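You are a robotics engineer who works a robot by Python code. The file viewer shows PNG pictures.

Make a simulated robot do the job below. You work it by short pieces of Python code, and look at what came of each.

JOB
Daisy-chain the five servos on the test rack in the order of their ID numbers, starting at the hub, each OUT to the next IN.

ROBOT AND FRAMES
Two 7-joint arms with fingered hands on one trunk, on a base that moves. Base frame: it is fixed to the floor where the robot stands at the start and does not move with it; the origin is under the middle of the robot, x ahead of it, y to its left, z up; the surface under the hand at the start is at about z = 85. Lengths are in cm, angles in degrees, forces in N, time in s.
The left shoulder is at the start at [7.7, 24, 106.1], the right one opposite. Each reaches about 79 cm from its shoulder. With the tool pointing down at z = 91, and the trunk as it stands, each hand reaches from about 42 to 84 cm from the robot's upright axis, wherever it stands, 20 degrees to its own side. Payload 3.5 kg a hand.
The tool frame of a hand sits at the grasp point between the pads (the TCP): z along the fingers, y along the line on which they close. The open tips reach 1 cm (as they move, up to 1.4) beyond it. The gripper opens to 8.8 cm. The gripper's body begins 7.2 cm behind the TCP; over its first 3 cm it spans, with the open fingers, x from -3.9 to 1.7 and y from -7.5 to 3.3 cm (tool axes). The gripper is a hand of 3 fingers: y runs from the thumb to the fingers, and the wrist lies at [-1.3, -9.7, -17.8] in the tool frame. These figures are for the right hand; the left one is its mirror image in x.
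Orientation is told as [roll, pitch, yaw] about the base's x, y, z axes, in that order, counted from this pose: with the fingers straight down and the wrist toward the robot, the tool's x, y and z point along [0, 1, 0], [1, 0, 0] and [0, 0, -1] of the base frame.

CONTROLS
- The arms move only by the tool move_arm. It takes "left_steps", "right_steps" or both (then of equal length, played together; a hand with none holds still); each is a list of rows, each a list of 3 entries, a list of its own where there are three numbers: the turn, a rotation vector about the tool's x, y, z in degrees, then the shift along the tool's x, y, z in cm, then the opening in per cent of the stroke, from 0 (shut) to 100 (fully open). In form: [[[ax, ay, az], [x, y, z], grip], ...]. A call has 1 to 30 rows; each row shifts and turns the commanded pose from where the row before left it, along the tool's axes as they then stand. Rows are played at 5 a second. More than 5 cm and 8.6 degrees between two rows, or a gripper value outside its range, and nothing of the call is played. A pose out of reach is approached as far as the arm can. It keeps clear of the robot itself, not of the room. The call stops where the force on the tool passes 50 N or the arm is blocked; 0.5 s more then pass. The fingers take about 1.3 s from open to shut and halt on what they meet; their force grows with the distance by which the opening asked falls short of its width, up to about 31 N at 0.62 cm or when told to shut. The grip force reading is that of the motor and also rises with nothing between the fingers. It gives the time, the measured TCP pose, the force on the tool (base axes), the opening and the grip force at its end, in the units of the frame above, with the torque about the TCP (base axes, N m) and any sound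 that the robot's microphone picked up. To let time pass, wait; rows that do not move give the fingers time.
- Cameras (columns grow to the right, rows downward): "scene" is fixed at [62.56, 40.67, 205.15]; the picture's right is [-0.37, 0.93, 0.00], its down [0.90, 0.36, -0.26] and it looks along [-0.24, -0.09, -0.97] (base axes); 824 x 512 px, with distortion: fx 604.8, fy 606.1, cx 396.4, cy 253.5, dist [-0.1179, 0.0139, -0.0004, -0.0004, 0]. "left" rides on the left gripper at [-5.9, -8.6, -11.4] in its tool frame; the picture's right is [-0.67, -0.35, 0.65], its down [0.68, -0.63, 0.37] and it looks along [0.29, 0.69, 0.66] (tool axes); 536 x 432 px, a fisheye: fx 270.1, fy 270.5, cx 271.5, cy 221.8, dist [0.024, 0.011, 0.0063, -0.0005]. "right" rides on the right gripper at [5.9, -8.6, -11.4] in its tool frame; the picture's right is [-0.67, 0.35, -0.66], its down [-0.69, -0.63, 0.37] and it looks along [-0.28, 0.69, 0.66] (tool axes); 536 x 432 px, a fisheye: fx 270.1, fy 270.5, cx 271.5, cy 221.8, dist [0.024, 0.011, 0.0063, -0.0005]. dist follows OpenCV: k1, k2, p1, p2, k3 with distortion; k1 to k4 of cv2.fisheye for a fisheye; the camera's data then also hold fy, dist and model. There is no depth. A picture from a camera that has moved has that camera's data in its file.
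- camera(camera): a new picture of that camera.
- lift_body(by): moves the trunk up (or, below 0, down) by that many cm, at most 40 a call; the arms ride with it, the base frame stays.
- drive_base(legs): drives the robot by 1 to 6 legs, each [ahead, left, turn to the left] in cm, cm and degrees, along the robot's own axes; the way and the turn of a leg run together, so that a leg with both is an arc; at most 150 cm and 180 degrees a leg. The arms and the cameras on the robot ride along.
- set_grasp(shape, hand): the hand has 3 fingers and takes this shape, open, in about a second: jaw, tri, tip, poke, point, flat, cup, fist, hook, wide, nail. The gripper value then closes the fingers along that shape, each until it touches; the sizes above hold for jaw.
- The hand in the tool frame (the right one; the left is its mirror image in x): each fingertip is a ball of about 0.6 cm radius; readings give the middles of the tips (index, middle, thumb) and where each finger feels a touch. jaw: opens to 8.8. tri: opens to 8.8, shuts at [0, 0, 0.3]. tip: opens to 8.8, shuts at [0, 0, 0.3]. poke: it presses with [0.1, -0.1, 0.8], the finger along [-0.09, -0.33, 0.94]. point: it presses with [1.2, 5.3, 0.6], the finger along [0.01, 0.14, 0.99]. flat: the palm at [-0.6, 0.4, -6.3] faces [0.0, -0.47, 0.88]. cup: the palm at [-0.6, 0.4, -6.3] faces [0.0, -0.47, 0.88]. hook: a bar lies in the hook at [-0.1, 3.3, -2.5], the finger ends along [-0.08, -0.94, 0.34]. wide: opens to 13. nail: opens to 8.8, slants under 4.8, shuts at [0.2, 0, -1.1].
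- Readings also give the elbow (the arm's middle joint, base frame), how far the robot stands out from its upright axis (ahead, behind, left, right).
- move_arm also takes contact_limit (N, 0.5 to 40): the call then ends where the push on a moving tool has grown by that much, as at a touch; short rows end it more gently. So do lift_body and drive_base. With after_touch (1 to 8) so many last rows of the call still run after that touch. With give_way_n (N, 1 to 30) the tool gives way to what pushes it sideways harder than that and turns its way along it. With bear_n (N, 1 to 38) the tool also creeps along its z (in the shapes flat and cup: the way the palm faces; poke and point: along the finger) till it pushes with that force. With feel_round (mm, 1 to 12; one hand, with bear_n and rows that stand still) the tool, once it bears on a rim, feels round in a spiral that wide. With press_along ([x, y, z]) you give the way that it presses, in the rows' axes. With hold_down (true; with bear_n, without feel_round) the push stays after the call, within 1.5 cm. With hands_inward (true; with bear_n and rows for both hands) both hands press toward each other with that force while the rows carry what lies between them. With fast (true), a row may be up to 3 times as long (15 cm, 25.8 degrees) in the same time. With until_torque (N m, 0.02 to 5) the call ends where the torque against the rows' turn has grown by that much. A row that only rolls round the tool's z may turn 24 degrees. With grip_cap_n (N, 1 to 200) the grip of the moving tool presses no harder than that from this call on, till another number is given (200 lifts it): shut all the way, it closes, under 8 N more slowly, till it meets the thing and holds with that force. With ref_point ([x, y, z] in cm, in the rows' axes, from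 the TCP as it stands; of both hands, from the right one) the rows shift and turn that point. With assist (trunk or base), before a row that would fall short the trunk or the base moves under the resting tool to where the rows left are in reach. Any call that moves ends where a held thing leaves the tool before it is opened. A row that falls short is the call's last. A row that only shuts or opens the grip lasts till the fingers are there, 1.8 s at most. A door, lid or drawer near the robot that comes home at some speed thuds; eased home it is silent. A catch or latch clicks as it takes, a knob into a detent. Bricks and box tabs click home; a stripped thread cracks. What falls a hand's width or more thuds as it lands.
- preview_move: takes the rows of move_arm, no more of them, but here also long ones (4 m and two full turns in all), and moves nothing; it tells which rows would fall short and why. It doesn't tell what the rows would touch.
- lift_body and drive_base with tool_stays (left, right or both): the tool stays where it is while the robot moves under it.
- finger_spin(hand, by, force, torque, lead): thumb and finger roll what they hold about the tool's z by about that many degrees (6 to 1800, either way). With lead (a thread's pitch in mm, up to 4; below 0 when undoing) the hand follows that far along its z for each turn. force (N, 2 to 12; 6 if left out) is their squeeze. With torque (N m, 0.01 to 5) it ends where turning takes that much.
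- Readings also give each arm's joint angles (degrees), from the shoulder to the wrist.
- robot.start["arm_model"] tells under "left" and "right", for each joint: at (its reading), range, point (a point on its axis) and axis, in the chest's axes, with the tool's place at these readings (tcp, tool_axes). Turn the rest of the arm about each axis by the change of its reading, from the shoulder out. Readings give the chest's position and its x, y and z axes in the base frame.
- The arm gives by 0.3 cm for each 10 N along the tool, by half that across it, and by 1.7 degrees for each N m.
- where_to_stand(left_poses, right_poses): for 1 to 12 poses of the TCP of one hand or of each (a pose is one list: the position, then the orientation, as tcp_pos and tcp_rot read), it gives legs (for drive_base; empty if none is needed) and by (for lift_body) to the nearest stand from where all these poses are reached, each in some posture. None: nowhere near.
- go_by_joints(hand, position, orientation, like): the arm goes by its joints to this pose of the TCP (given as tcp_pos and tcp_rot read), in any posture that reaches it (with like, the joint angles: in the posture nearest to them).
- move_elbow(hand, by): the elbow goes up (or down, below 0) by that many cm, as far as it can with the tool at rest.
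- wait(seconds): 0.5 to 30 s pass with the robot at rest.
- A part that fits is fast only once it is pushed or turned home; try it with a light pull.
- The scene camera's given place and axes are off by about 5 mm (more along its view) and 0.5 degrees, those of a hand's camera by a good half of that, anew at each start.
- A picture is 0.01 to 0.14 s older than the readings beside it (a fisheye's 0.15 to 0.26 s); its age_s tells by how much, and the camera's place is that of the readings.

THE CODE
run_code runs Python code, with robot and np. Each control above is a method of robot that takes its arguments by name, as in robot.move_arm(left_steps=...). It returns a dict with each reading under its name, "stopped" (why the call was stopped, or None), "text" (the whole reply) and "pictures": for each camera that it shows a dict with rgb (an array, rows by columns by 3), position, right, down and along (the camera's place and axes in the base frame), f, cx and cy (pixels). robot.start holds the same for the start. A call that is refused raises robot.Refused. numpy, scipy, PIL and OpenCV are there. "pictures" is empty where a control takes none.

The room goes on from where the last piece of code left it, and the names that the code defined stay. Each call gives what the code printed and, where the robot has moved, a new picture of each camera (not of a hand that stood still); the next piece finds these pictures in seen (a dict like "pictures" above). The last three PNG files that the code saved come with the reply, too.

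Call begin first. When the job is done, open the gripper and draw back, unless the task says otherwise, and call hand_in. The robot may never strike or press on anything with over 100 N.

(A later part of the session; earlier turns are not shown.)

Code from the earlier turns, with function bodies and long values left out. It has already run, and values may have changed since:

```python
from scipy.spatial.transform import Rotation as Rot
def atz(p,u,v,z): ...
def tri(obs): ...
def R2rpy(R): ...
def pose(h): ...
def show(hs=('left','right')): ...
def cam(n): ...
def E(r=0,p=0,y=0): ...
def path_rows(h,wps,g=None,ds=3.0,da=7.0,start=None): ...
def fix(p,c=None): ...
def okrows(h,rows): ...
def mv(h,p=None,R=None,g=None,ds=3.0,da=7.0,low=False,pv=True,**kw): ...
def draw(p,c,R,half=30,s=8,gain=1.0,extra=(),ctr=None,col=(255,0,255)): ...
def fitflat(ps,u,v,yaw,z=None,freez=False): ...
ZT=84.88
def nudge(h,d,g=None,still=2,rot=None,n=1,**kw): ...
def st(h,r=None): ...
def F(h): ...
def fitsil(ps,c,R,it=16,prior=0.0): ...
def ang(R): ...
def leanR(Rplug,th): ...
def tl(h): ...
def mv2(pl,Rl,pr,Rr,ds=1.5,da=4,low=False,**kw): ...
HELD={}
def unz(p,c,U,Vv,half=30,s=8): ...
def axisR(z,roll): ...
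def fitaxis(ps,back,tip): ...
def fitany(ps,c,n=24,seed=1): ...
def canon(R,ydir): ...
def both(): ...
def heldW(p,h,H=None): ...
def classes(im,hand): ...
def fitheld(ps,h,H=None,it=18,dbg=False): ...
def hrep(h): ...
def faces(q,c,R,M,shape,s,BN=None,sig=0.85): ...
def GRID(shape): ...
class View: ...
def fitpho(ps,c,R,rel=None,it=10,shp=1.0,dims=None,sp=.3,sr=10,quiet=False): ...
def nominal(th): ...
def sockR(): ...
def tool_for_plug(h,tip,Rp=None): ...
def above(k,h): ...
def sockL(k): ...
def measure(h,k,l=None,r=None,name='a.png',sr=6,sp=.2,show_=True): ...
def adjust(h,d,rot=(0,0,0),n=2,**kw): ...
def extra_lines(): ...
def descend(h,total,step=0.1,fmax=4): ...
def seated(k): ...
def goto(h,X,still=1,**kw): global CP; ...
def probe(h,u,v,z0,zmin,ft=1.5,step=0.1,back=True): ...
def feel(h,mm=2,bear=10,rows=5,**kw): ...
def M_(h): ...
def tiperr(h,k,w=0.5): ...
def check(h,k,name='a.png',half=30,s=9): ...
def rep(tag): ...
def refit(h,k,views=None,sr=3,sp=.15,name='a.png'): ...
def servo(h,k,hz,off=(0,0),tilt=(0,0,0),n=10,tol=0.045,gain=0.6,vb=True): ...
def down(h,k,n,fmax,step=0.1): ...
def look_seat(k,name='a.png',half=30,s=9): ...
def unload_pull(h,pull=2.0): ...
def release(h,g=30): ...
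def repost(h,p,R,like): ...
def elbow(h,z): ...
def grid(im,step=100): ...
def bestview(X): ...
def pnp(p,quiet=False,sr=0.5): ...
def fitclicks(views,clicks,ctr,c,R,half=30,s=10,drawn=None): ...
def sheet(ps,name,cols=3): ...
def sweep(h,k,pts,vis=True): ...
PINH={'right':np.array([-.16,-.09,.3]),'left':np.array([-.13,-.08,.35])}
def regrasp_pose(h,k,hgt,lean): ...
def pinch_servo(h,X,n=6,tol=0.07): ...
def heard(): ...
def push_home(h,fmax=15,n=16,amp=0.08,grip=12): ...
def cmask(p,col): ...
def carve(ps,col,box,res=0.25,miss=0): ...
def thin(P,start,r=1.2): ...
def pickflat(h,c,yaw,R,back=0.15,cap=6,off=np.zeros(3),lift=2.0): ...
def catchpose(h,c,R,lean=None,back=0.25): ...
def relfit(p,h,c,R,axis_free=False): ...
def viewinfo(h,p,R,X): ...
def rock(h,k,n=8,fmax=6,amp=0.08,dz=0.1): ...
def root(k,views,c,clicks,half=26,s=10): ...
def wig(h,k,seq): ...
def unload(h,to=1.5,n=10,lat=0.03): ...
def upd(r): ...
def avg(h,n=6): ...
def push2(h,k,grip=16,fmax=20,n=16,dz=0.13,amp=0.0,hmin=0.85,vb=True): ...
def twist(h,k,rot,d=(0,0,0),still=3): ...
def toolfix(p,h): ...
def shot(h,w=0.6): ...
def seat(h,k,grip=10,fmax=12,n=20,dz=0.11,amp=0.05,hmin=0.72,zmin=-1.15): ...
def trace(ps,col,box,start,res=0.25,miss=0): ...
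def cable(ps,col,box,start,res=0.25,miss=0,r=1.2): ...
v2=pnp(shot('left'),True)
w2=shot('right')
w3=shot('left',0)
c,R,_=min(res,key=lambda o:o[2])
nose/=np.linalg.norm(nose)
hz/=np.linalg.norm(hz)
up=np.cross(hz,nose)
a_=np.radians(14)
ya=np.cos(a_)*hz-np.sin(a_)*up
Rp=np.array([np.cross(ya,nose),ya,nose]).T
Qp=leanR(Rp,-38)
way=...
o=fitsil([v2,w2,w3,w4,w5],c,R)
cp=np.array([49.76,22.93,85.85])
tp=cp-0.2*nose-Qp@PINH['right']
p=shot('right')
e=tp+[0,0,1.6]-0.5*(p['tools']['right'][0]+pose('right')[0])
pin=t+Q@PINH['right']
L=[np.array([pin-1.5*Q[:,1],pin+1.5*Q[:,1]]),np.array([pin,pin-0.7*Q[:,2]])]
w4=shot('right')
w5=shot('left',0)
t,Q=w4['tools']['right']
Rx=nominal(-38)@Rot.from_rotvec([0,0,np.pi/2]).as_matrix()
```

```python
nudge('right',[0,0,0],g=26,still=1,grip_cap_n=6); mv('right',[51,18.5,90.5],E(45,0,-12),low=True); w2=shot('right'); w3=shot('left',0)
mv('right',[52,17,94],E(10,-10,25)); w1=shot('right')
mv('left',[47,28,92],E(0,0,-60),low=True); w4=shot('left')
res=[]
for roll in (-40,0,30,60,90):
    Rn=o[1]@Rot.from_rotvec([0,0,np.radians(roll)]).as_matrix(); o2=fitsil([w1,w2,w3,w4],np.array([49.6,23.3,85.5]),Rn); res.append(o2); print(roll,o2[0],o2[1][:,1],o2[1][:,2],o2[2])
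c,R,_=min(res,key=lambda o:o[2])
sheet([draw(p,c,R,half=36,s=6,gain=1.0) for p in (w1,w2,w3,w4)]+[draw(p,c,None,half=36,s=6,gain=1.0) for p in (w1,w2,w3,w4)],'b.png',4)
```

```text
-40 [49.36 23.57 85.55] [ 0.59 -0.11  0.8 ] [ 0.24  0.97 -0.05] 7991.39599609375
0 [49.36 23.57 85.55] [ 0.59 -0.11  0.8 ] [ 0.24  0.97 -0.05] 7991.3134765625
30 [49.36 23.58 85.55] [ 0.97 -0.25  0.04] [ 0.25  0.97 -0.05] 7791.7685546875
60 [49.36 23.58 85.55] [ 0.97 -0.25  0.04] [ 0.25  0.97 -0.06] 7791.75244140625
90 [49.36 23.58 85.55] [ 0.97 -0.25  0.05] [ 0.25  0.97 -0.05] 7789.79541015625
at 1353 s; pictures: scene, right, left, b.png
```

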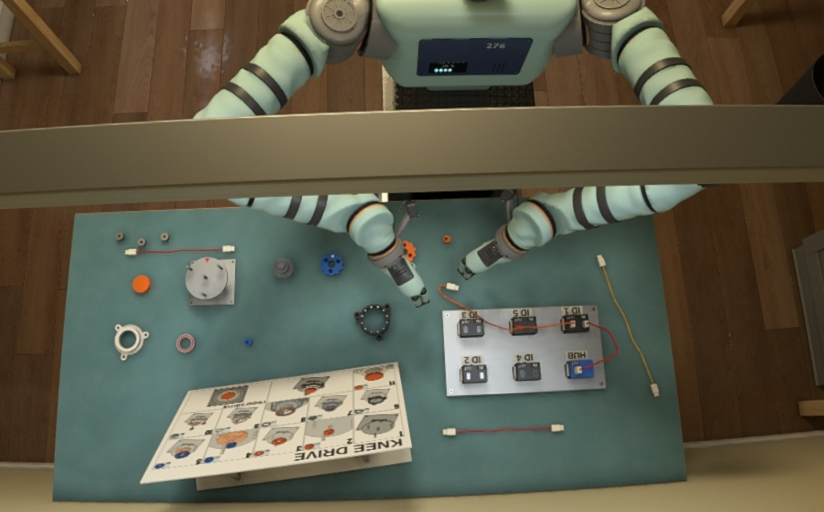

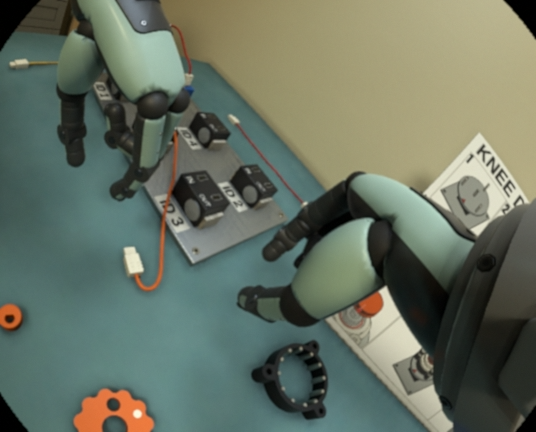

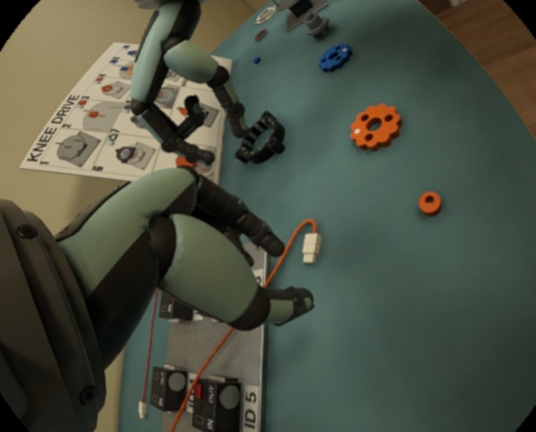

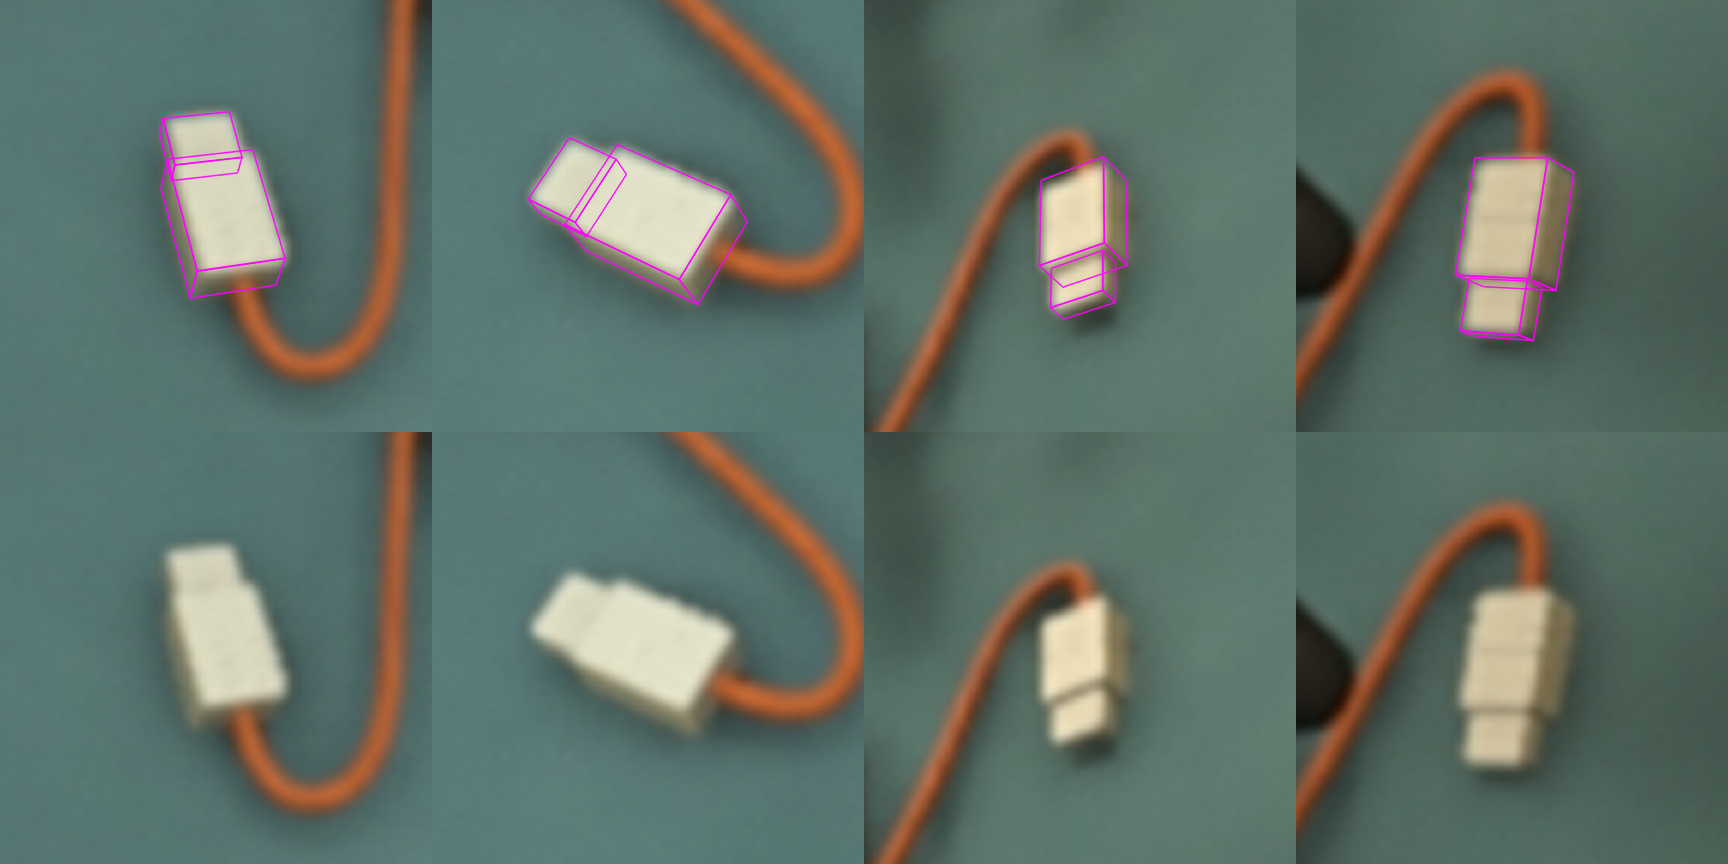

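```python
print([j['range'] for j in robot.start['arm_model']['left']['joints']] if 'joints' in robot.start['arm_model']['left'] else robot.start['arm_model']['left'].keys())
def seq(h,poses):
    return okrows(h,path_rows(h,[(np.array(a,float),b) for a,b in poses],None,6,14))
P0=[49.3,23.3,86.1]
print('L',seq('left',[([49,26,97],E(0,0,-110)),([49,24,95],E(-20,0,-160)),([49.3,23.3,92],E(-45,0,165.5)),(P0,E(-45,0,165.5))]))
print('R',seq('right',[([49,20,97],E(0,0,80)),([49,22,95],E(-20,0,130)),([49.3,23.3,92],E(-40,0,165.5)),(P0,E(-40,0,165.5))]))
```

```text
dict_keys(['at', 'range', 'point', 'axis', 'slides', 'tcp', 'tool_axes'])
L (False, 'left hand would fall short: row 10, 11, 12, 13 (row 10: the arm is stretched; short by 0.9 cm and 12.0 degrees; no clear posture reaches the last pose from here; it does with the base 10.0 cm ahead and 0.0 to the left and the trunk moved by -15.0; with assist the robot looks for a place from which the rows are in reach)')
R (True, 'every row is in reach')
at 1353 s; pictures: scene
```

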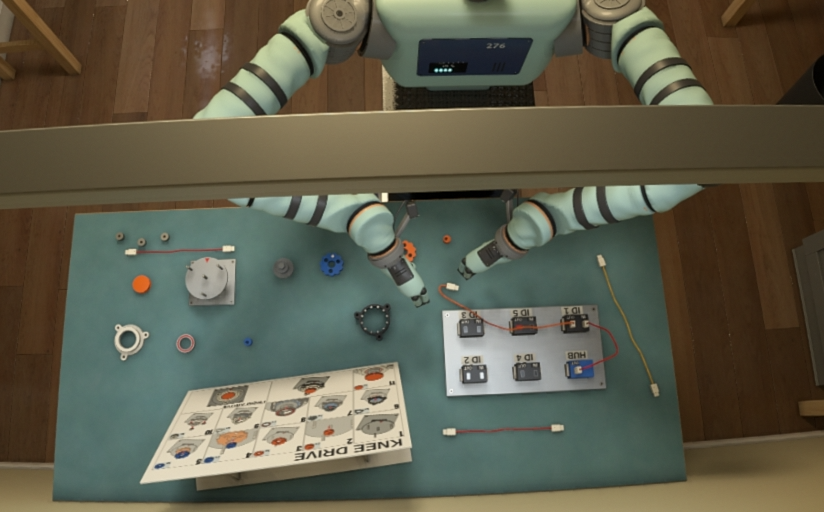

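```python
ps=cam('scene'); Xr=np.array(atz(ps,373,320,86.0),float).ravel(); print(Xr)
th=np.linspace(0,2*np.pi,40)
def circ(X,r,z): return np.stack([X[0]+r*np.cos(th),X[1]+r*np.sin(th),0*th+z],1)
Xr=tri([(fix(w1),293,378),(fix(w4),262,137),(ps,373,320)]); print(Xr); Xr=Xr[0]
sheet([draw(p,Xr,None,half=55,s=5,gain=1.8,extra=[circ(Xr,2.7,z) for z in (ZT,ZT+1,ZT+2)]) for p in (w1,w4,w2)],'b.png',3)
```

```text
[55.63  8.2  86.  ]
(array([55.54,  8.2 , 86.1 ]), [array([1.5, 0.4]), array([0.1, 1.2]), array([-0.1, -0.5])])
at 1353 s; pictures: b.png
```

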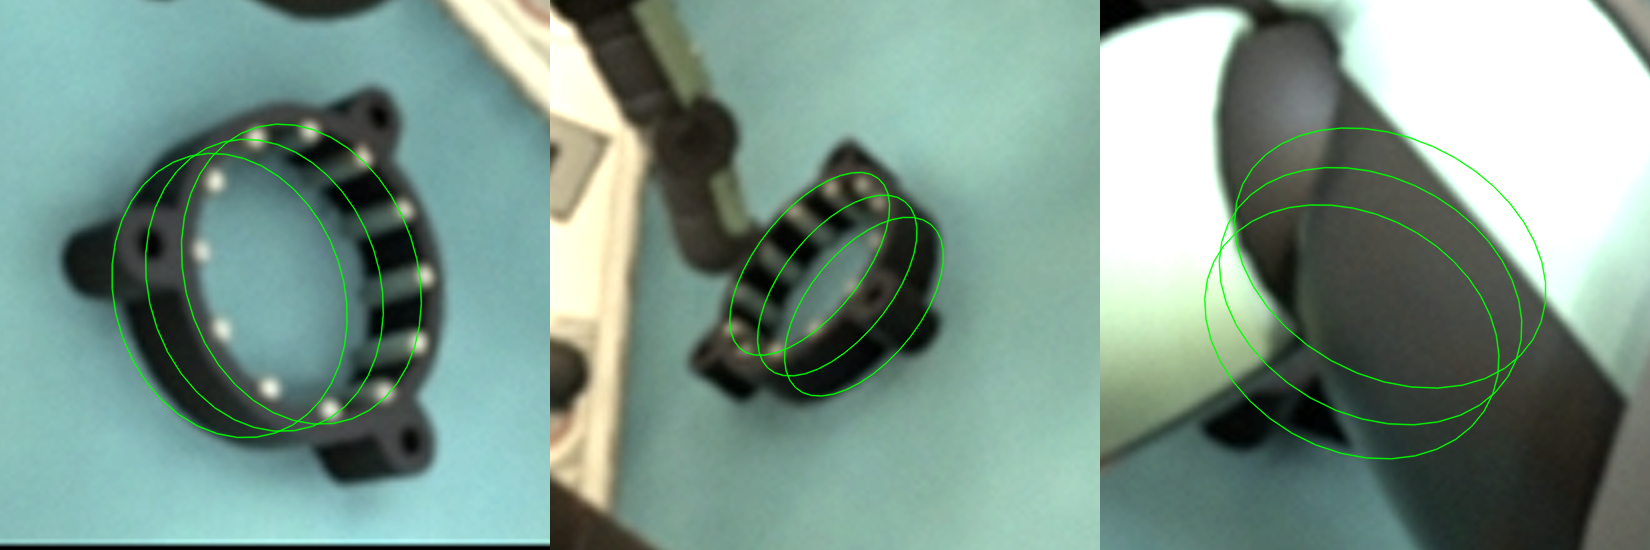

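```python
mv('left',[45,38,96],E(0,-15,-75))
mv('right',[49,20,97],E(0,0,80)); mv('right',[49,22,96],E(-20,0,130)); print(show())
Qp=E(-41,0,165.5); mv('right',[49.2,23.1,90],Qp,g=27,low=True); print(show())
w1=shot('right'); w3=shot('left',0)
c,R,_=fitsil([w1,w2,w3,w4],c,R); print(c,R[:,2],R[:,1],fitflat([w1],c[0],c[1],75.5))
sheet([draw(w1,c,R,half=36,s=6,gain=1.0),w3['rgb']],'b.png',2)
```

```text
left [44.77 38.18 95.92] [ -0.3 -15.  -74.7] F [0.08 0.18 1.2 ] open 2.53 g 0.2 J [102.9, 72.0, -122.3, 125.5, 17.5, 4.9, 61.6]
right [48.97 21.87 96.1 ] [-20.    0.1 130. ] F [ 0.38 -0.38 -0.2 ] open 2.29 g 0.0 J [120.0, 42.3, -135.1, 103.2, 5.6, 36.0, 26.3]
stopped None base [ 5.97 26.51] 23.7 clock 1359.2
None
left [44.78 38.18 95.93] [ -0.3 -15.  -74.7] F [-0.53 -0.21 -0.6 ] open 2.53 g 0.1 J [102.9, 72.0, -122.3, 125.5, 17.5, 4.8, 61.6]
right [49.16 23.02 89.94] [-41.1   0.  165.5] F [ 0.18 -0.08  0.1 ] open 2.4 g 0.0 J [98.0, 40.2, -122.3, 84.9, -16.0, 61.2, -14.5]
stopped None base [ 5.97 26.51] 23.7 clock 1360.9
None
[49.37 23.58 85.51] [ 0.23  0.97 -0.04] [ 0.97 -0.23  0.04] (array([49.25, 23.88, 85.28]), np.float64(77.67939699630988))
at 1361 s; pictures: scene, right, left, b.png
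```

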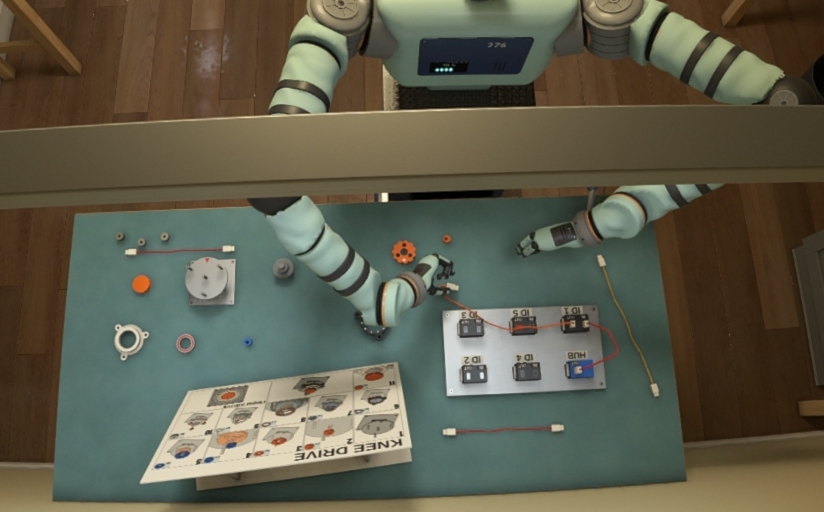

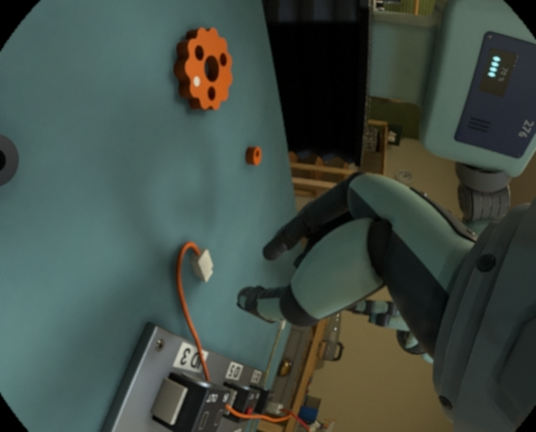

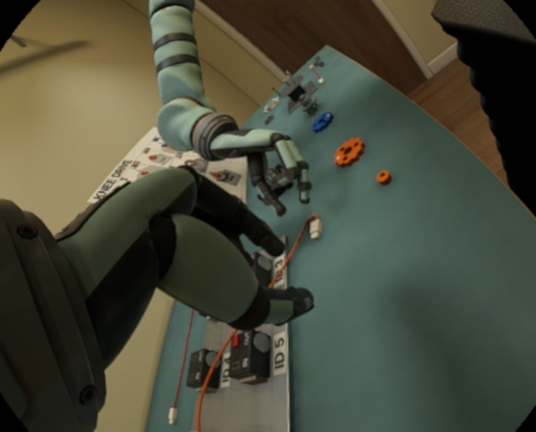

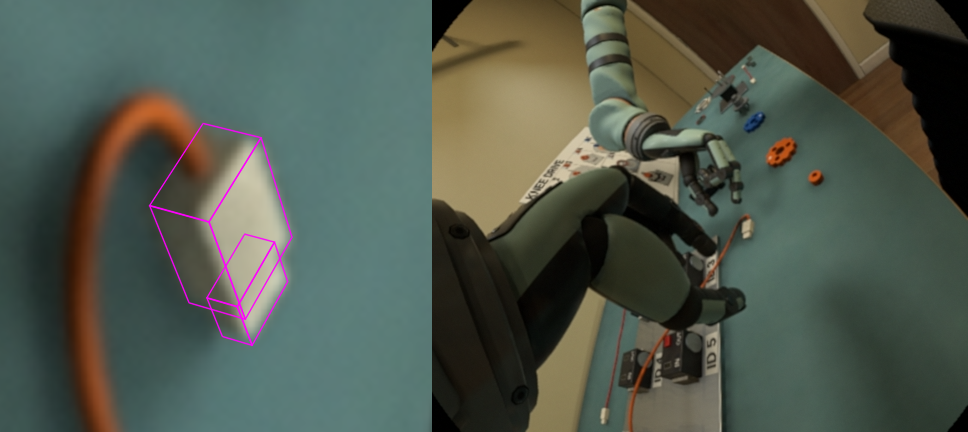

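```python
cp=np.array([49.37,23.58,85.5]); nose=np.array([0.235,0.972,0]); Qp=E(-41,0,166.4); tp=cp-0.3*nose-Qp@PINH['right']; print(tp)
mv('right',tp+[0,0,1.5],Qp,g=25,low=True,ds=0.7); nudge('right',[0,0,0],still=2)
p=shot('right'); o=fitsil([p,w1,w2,w3,w4],c,R); print(o[0]); e=tp+[0,0,1.5]-0.5*(p['tools']['right'][0]+pose('right')[0]); print(e)
r=nudge('right',[e[0]*.7,e[1]*.7,-1.6+e[2]*.7],n=16,still=2,contact_limit=1.5); st('right')
w5=shot('right'); w6=shot('left',0); t,Q=w5['tools']['right']; pin=t+Q@PINH['right']; print(pin-cp, w5['position'])
L=[np.array([pin-1.5*Q[:,1],pin+1.5*Q[:,1]]),np.array([pin,pin-0.7*Q[:,2]])]
sheet([draw(p,c,R,half=40,s=7,gain=1.2,extra=L) for p in (w5,w6)],'b.png',2)
```

```text
[49.14 23.02 85.66]
[49.39 23.59 85.52]
[0.13 0.03 0.23]
STOP stopped in row 13 (right hand): the force on the tool changed by as much as was asked; the commanded pose now lies on the row's line, as far along as the tool got
[49.22 23.12 85.95] [-41.   -0.2 166.5] F [ 0.17  1.13 -0.7 ] open 2.37 g 0.1 tips [-0.02  1.76  0.33 -0.03 -1.8   0.29] []
[ 0.07 -0.29  0.42] [54.92  9.48 90.83]
at 1368 s; pictures: scene, right, b.png
```

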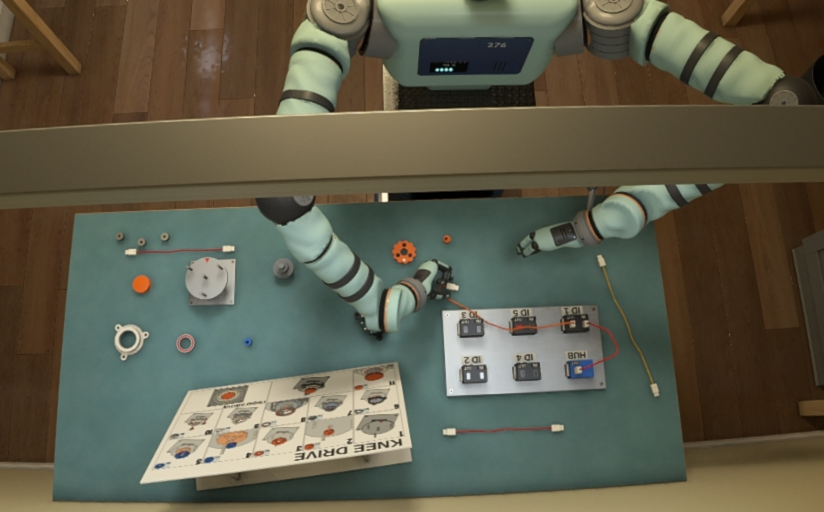

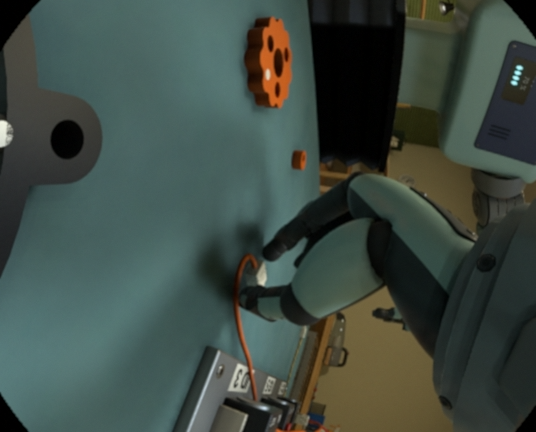

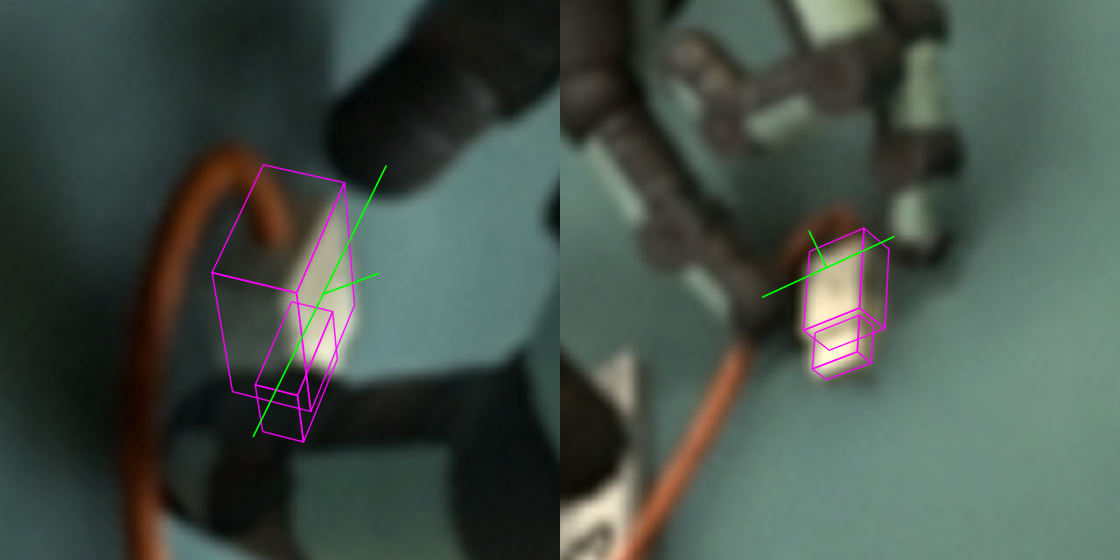

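```python
for i in range(5):
    nudge('right',[-0.02,0,-0.1],still=4); st('right')
    if F('right')[2]>0.9: break
w5=shot('right',0); w6=shot('left',0); t,Q=w5['tools']['right']; pin=t+Q@PINH['right']; print(pin-cp, w5['position'])
L=[np.array([pin-1.5*Q[:,1],pin+1.5*Q[:,1]]),np.array([pin,pin-0.7*Q[:,2]])]
sheet([draw(p,c,R,half=40,s=7,gain=1.4,extra=L) for p in (w5,w6)],'b.png',2)
```

```text
[49.2  23.14 85.99] [-41.   -0.2 166.5] F [-0.05 -0.75  2.28] open 2.02 g 0.0 tips [ 0.05  1.61  0.4  -0.03 -1.8   0.16] ['right_touch: [[0.16, 1.83, 1.14], -, [0.27, -1.98, 1.01]]']
[ 0.03 -0.41  0.27] [54.84  9.35 90.69]
at 1369 s; pictures: scene, right, b.png
```

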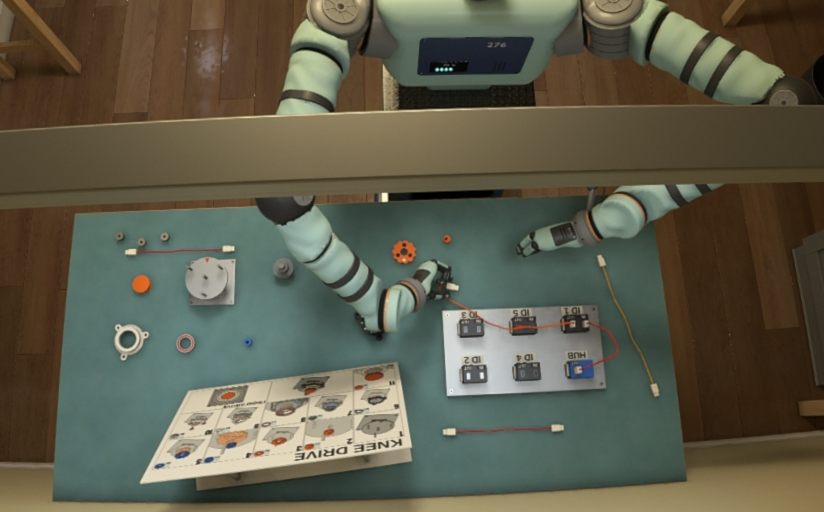

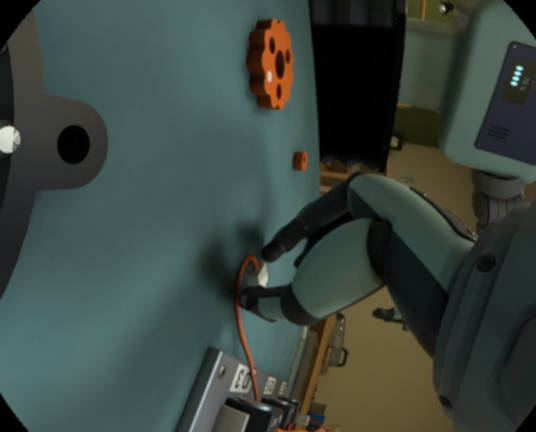

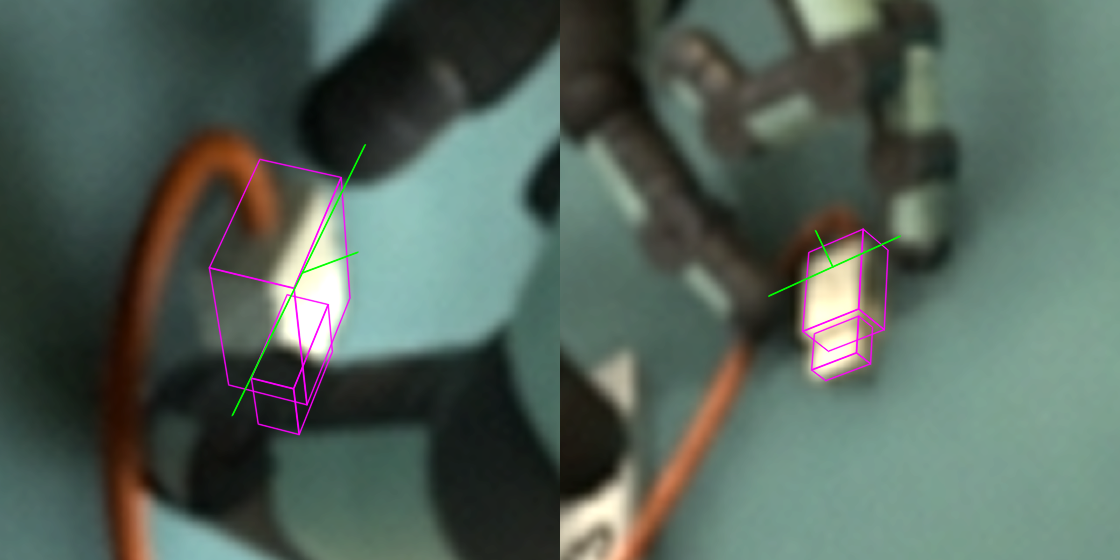

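```python
nudge('right',[0,0,0],g=0,still=5,grip_cap_n=6.5); st('right')
nudge('right',[0,0,2.5],n=5,still=2); st('right'); nudge('right',[0,0,0],still=3,grip_cap_n=8); st('right')
w4=shot('right'); w5=shot('left',0)
HELD['right']=(np.array([-0.1,-0.1,0.7]),nominal(49)); hrep('right')
sheet([draw(p,*heldW(p,'right'),half=30,s=9,gain=1.2) for p in (w4,w5)]+[draw(p,heldW(p,'right')[0],None,half=30,s=9,gain=1.2) for p in (w4,w5)],'b.png',2)
```

```text
[49.19 23.21 85.95] [-41.1  -0.4 166.5] F [-0.92  0.31  3.72] open 0.78 g 6.7 tips [ 0.08  0.91  0.34  0.   -1.12  0.23] ['right_touch: [[0.16, 0.84, 0.59], -, [0.01, -0.67, 0.18]]']
[49.12 23.12 88.37] [-41.   -0.2 166.5] F [-0.04 -0.1  -0.2 ] open 0.58 g 2.8 tips [ 0.08  0.91  0.34 -0.03 -1.13  0.18] ['right_touch: [[0.09, 0.49, 0.37], -, [0.01, -0.65, 0.3]]']
[49.13 23.1  88.35] [-41.   -0.2 166.5] F [0.06 0.26 0.27] open 0.48 g 3.7 tips [-0.02  0.91  0.42 -0.01 -1.28  0.23] ['right_touch: [[-0.03, 0.41, 0.34], -, [-0.03, -0.78, 0.24]]']
right c [-0.1 -0.1  0.7] nose [-0.75 -0.    0.66] wide [-0.  1.  0.] tip [-1.28 -0.1   1.73] tool rpy for plug down [49.  0.  0.]
at 1374 s; pictures: scene, right, b.png
```

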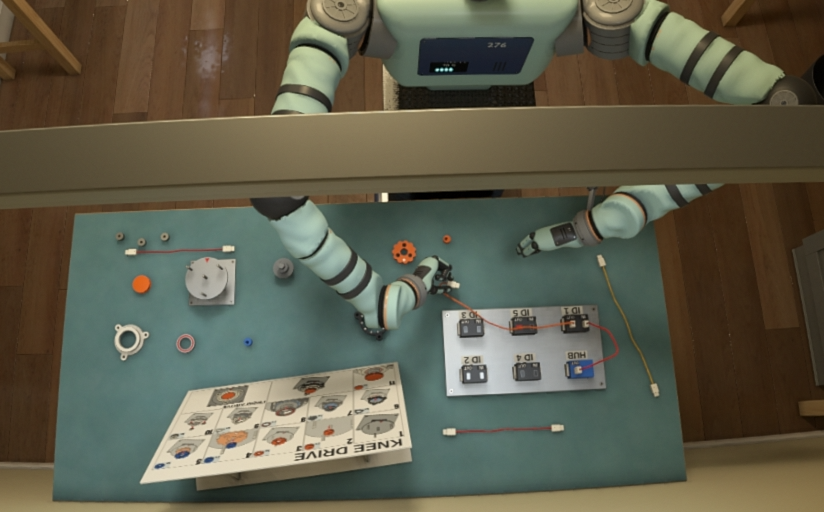

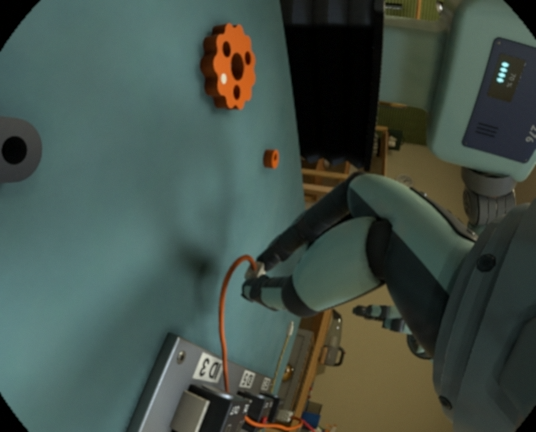

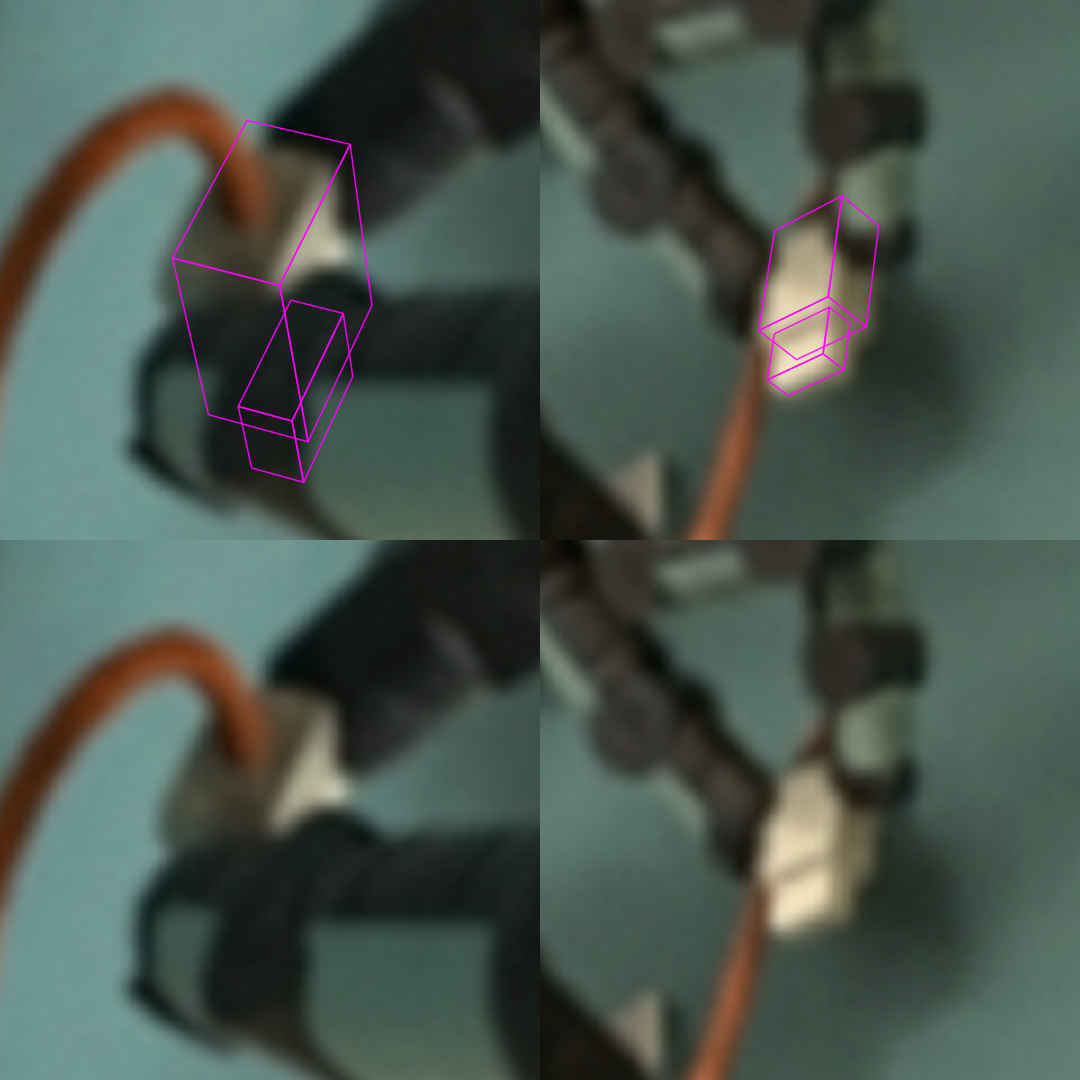

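```python
mv('left',[45,52,100],E(0,-15,-75))
way=[([49.5,25,97],E(-41,0,166)),([52,32,107],E(-41,0,160)),([53,34,109],E(-35,0,100)),([53,34,109],E(-30,0,50)),([56,32,106],E(-10,0,20)),([62,30,101],E(25,0,5)),([67.5,28,96],E(49,0,0)),([67.6,28,90],E(49,0,0))]
print(seq('right',way))
for a,b in way[:2]: mv('right',a,b,ds=1.2,da=4)
st('right'); w4=shot('right'); w5=shot('left',0); print(show())
sheet([draw(w4,*heldW(w4,'right'),half=30,s=7,gain=1.2),w5['rgb'][:420]],'b.png',2)
```

```text
(True, 'every row is in reach')
[ 51.85  32.03 106.99] [-40.7   0.2 160.4] F [-0.6   0.37  0.4 ] open 0.48 g 3.2 tips [-0.02  0.91  0.42 -0.01 -1.28  0.23] ['right_touch: [[-0.04, 0.45, 0.46], -, [0.03, -0.68, 0.35]]']
left [45.08 52.06 99.98] [ -0.3 -15.  -74.7] F [-0.29  0.34 -0.8 ] open 2.53 g 0.1 J [115.3, 93.8, -136.2, 118.1, -18.1, 36.5, 71.6]
right [ 51.89  32.04 107.04] [-40.9   0.2 160.3] F [-0.5   1.09 -1.4 ] open 0.48 g 3.4 J [117.2, 37.6, -116.1, 83.3, -11.4, 65.0, 5.5]
stopped None base [ 5.97 26.51] 23.7 clock 1381.0
None
at 1381 s; pictures: scene, right, left, b.png
```

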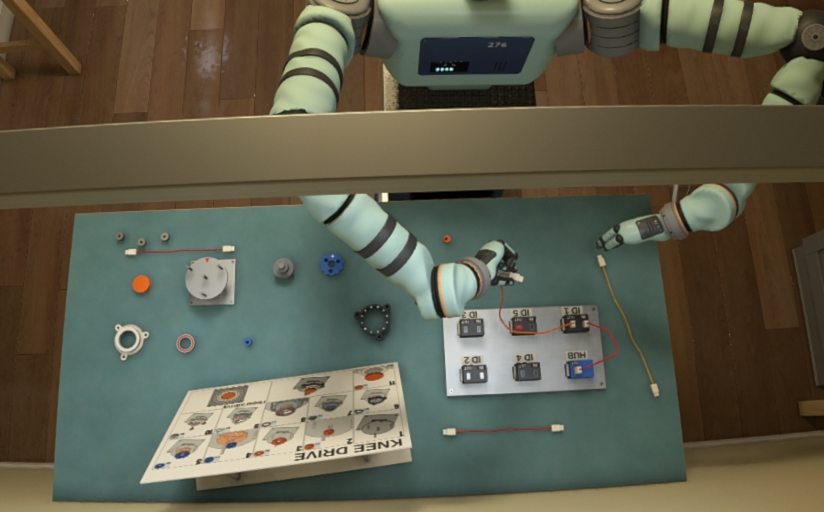

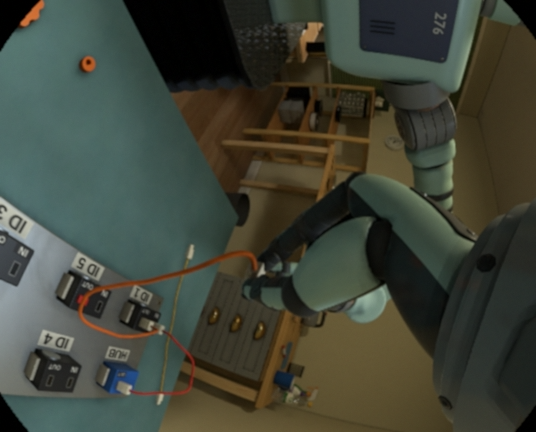

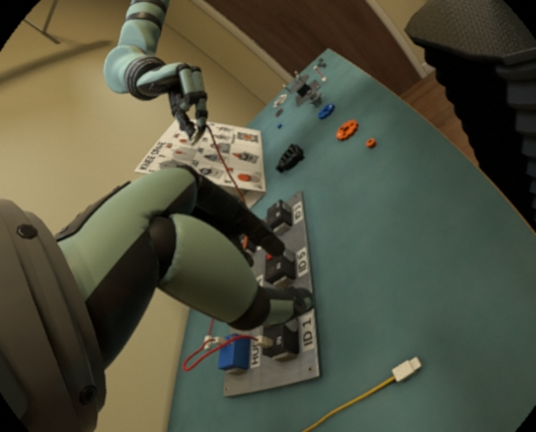

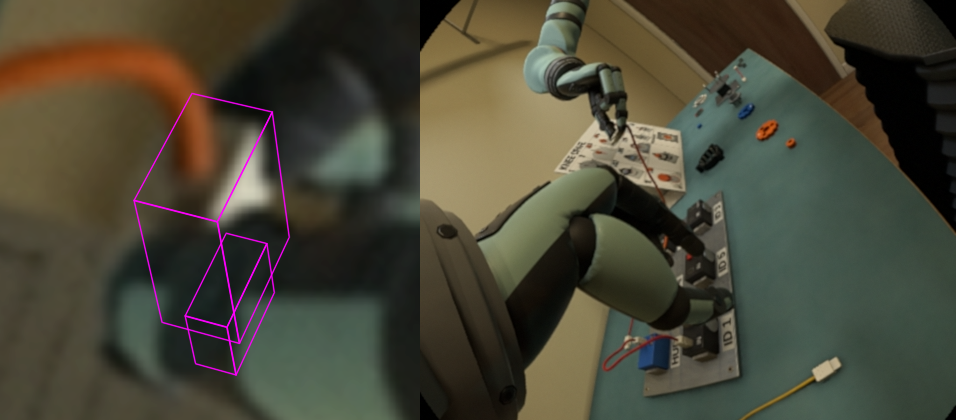

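```python
mv('left',[50,55,100],E(0,-15,-70)); elbow('left',112)
for a,b in way[2:5]: mv('right',a,b,ds=1.2,da=4)
st('right'); w4=shot('right'); w5=shot('left',0); print(show())
sheet([draw(w4,*heldW(w4,'right'),half=30,s=7,gain=1.2),w5['rgb'][:420]],'b.png',2)
```

```text
left elbow [ 19.27  78.49 111.65] [23.3, 73.2, -14.1, 106.2, -85.2, 71.4, 108.7] None
[ 56.13  31.97 105.81] [-9.4  0.1 20. ] F [-0.28  1.1   0.5 ] open 0.61 g 3.2 tips [ 0.04  0.93  0.34 -0.01 -1.07  0.33] ['right_touch: [[0.03, 0.59, 0.4], -, [-0.06, -0.61, 0.34]]']
left [49.95 54.76 99.94] [  0.3 -15.3 -70.3] F [-0.82  0.36  1.2 ] open 2.53 g 0.0 J [23.6, 73.3, -14.5, 106.2, -85.2, 71.2, 108.7]
right [ 56.07  31.87 105.9 ] [-9.4  0.  20. ] F [0.34 0.29 0.5 ] open 0.61 g 3.4 J [140.3, 19.9, -126.9, 96.3, 101.7, -41.5, 93.1]
stopped None base [ 5.97 26.51] 23.7 clock 1394.0
None
at 1394 s; pictures: scene, right, left, b.png
```

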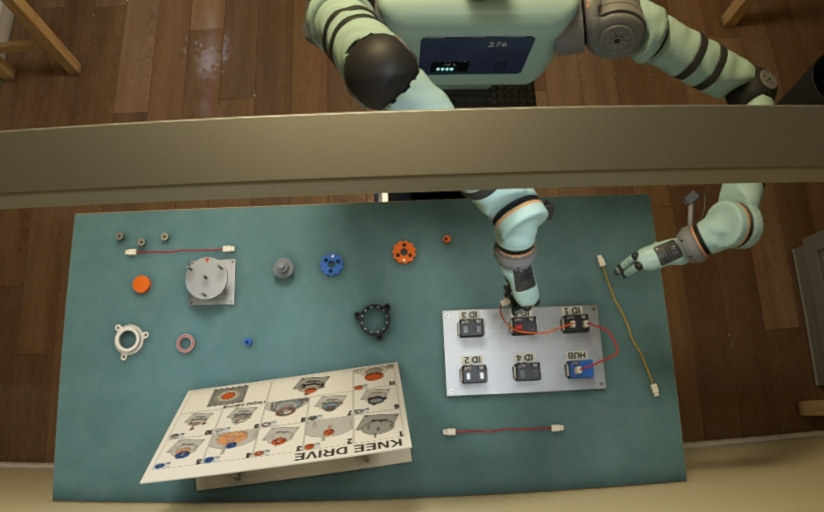

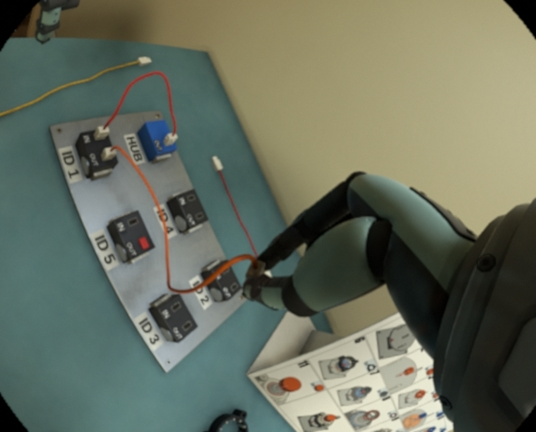

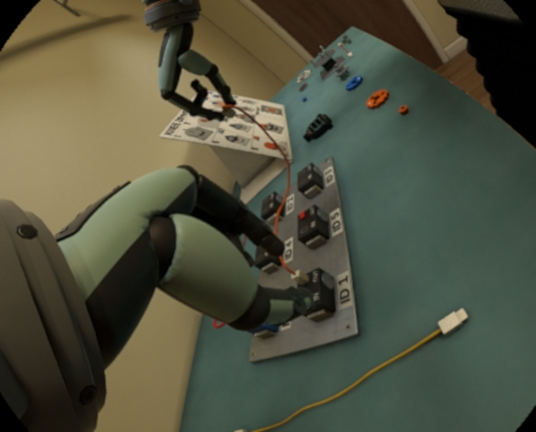

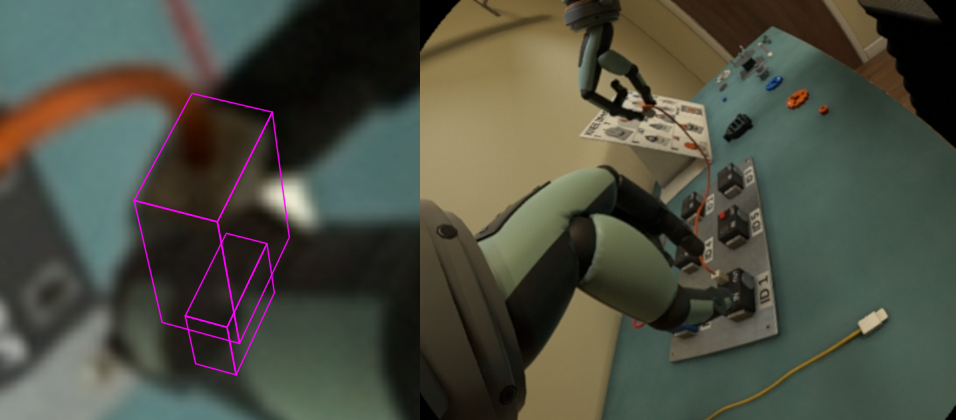

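```python
elbow('right',120)
for a,b in way[5:7]: mv('right',a,b,ds=1.0,da=4)
st('right'); print(show())
viewinfo('left',[66,38,98],E(0,-35,-40),above('i2',1.5))
viewinfo('left',[61,36,97],E(0,-38,-10),above('i2',1.5))
w4=shot('right'); w5=shot('left',0)
sheet([draw(w4,*heldW(w4,'right'),half=30,s=7,gain=1.2),w5['rgb'][:420]],'b.png',2)
```

```text
right elbow [ 42.05   1.77 119.4 ] [88.3, 25.0, -62.9, 96.3, 85.5, -111.3, 97.0] None
[67.77 27.97 96.04] [49.1  0.1  0.2] F [-0.74  0.54  0.1 ] open 0.53 g 4.1 tips [ 0.11  0.88  0.39  0.   -1.22  0.25] ['right_touch: [[0.12, 0.44, 0.44], -, [0.03, -0.69, 0.3]]']
left [50.01 54.85 99.99] [  0.3 -15.3 -70.3] F [-0.88 -0.27  0.  ] open 2.53 g 0.0 J [23.1, 72.6, -13.5, 106.1, -86.1, 72.1, 108.6]
right [67.77 27.97 96.04] [49.1  0.1  0.2] F [-0.74  0.54  0.1 ] open 0.53 g 4.1 J [56.2, 28.8, -44.2, 78.1, 65.3, -45.3, 75.7]
stopped None base [ 5.97 26.51] 23.7 clock 1400.4
None
cam [ 51.8  42.2 102.4] dist 24.3 px [399. 241.] exit [-0.77 -0.28  0.58]
cam [ 46.4  32.6 100.7] dist 24.1 px [395. 235.] exit [-0.55 -0.62  0.56]
at 1401 s; pictures: scene, right, b.png
```

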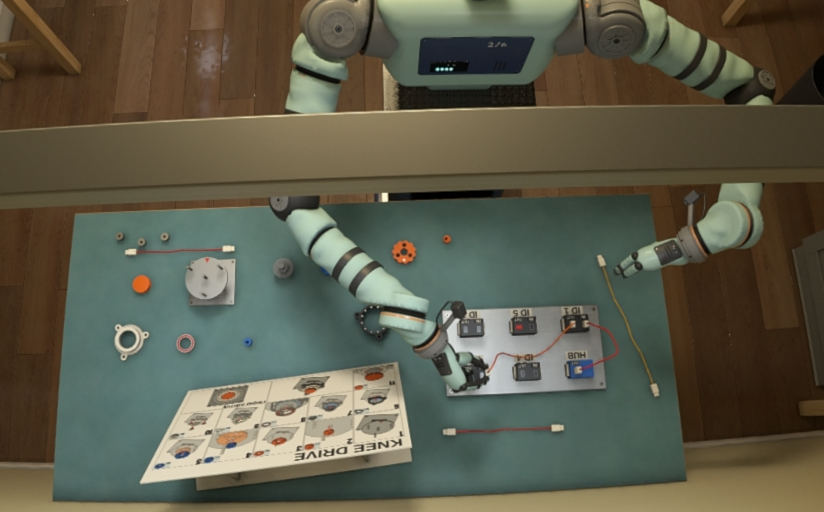

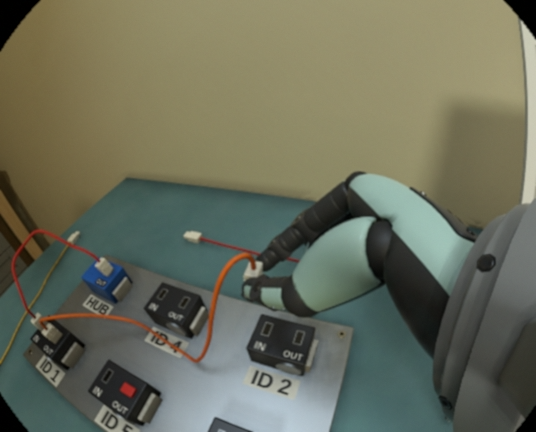

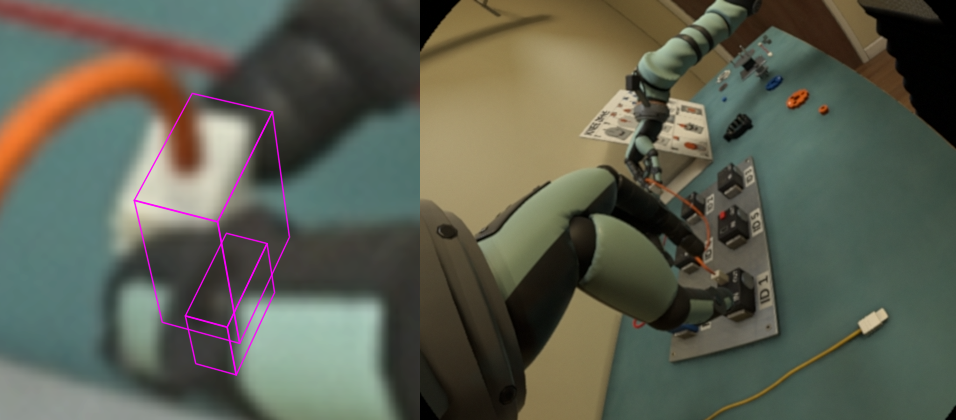

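```python
print(seq('left',[([60,46,102],E(0,-30,-55)),([71,36,98],E(0,-38,-50))]))
mv('left',[60,46,102],E(0,-30,-55)); mv('left',[71,36.5,98],E(0,-38,-50)); print(show())
a1=pnp(avg('left',3)); a3=pnp(avg('right',3))
HELD['right']=(np.array([-0.1,-0.15,0.7]),nominal(38))
t,Q=toolfix(a3,'right'); cg,Rg=t+Q@HELD['right'][0],Q@HELD['right'][1]
mv('left',[69,35,98],E(0,-38,-10)); a2=pnp(avg('left',3))
sheet([draw(p,cg,Rg,gain=1.3,half=26,s=10) for p in (a1,a2,a3)]+[draw(p,cg,None,gain=1.3,half=26,s=10) for p in (a1,a2,a3)],'b.png',3)
```

```text
(True, 'every row is in reach')
left [70.75 36.58 98.33] [  0.1 -37.8 -49.9] F [ 0.14 -0.17 -0.1 ] open 2.53 g 0.1 J [47.4, 33.3, -26.4, 75.7, -103.1, 40.5, 128.1]
right [67.5  27.93 95.99] [49.1  0.   0.2] F [0.11 0.5  0.3 ] open 0.53 g 3.4 J [56.0, 28.9, -44.1, 78.6, 64.9, -45.4, 76.1]
stopped None base [ 5.97 26.51] 23.7 clock 1404.6
None
pnp left ['i2', 'i4', 'o4', 'L2', 'To2', 'Ti4', 'To4'] [ 0.05  0.03  0.    0.01 -0.    0.02] rms 0.05
pnp right ['i2', 'o2', 'i4', 'o4', 'i5', 'L1', 'LH', 'L2', 'L4', 'Toh', 'Ti1', 'To1', 'Ti2', 'To2', 'Ti4', 'To4', 'Ti5', 'To5'] [ 0.05 -0.15 -0.02 -0.02  0.06 -0.03] rms 0.09
pnp left ['i2', 'o2', 'i4', 'o4', 'Ti2', 'To2', 'To4'] [-0.04  0.13 -0.06 -0.05  0.02  0.09] rms 0.05
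at 1409 s; pictures: scene, left, b.png
```

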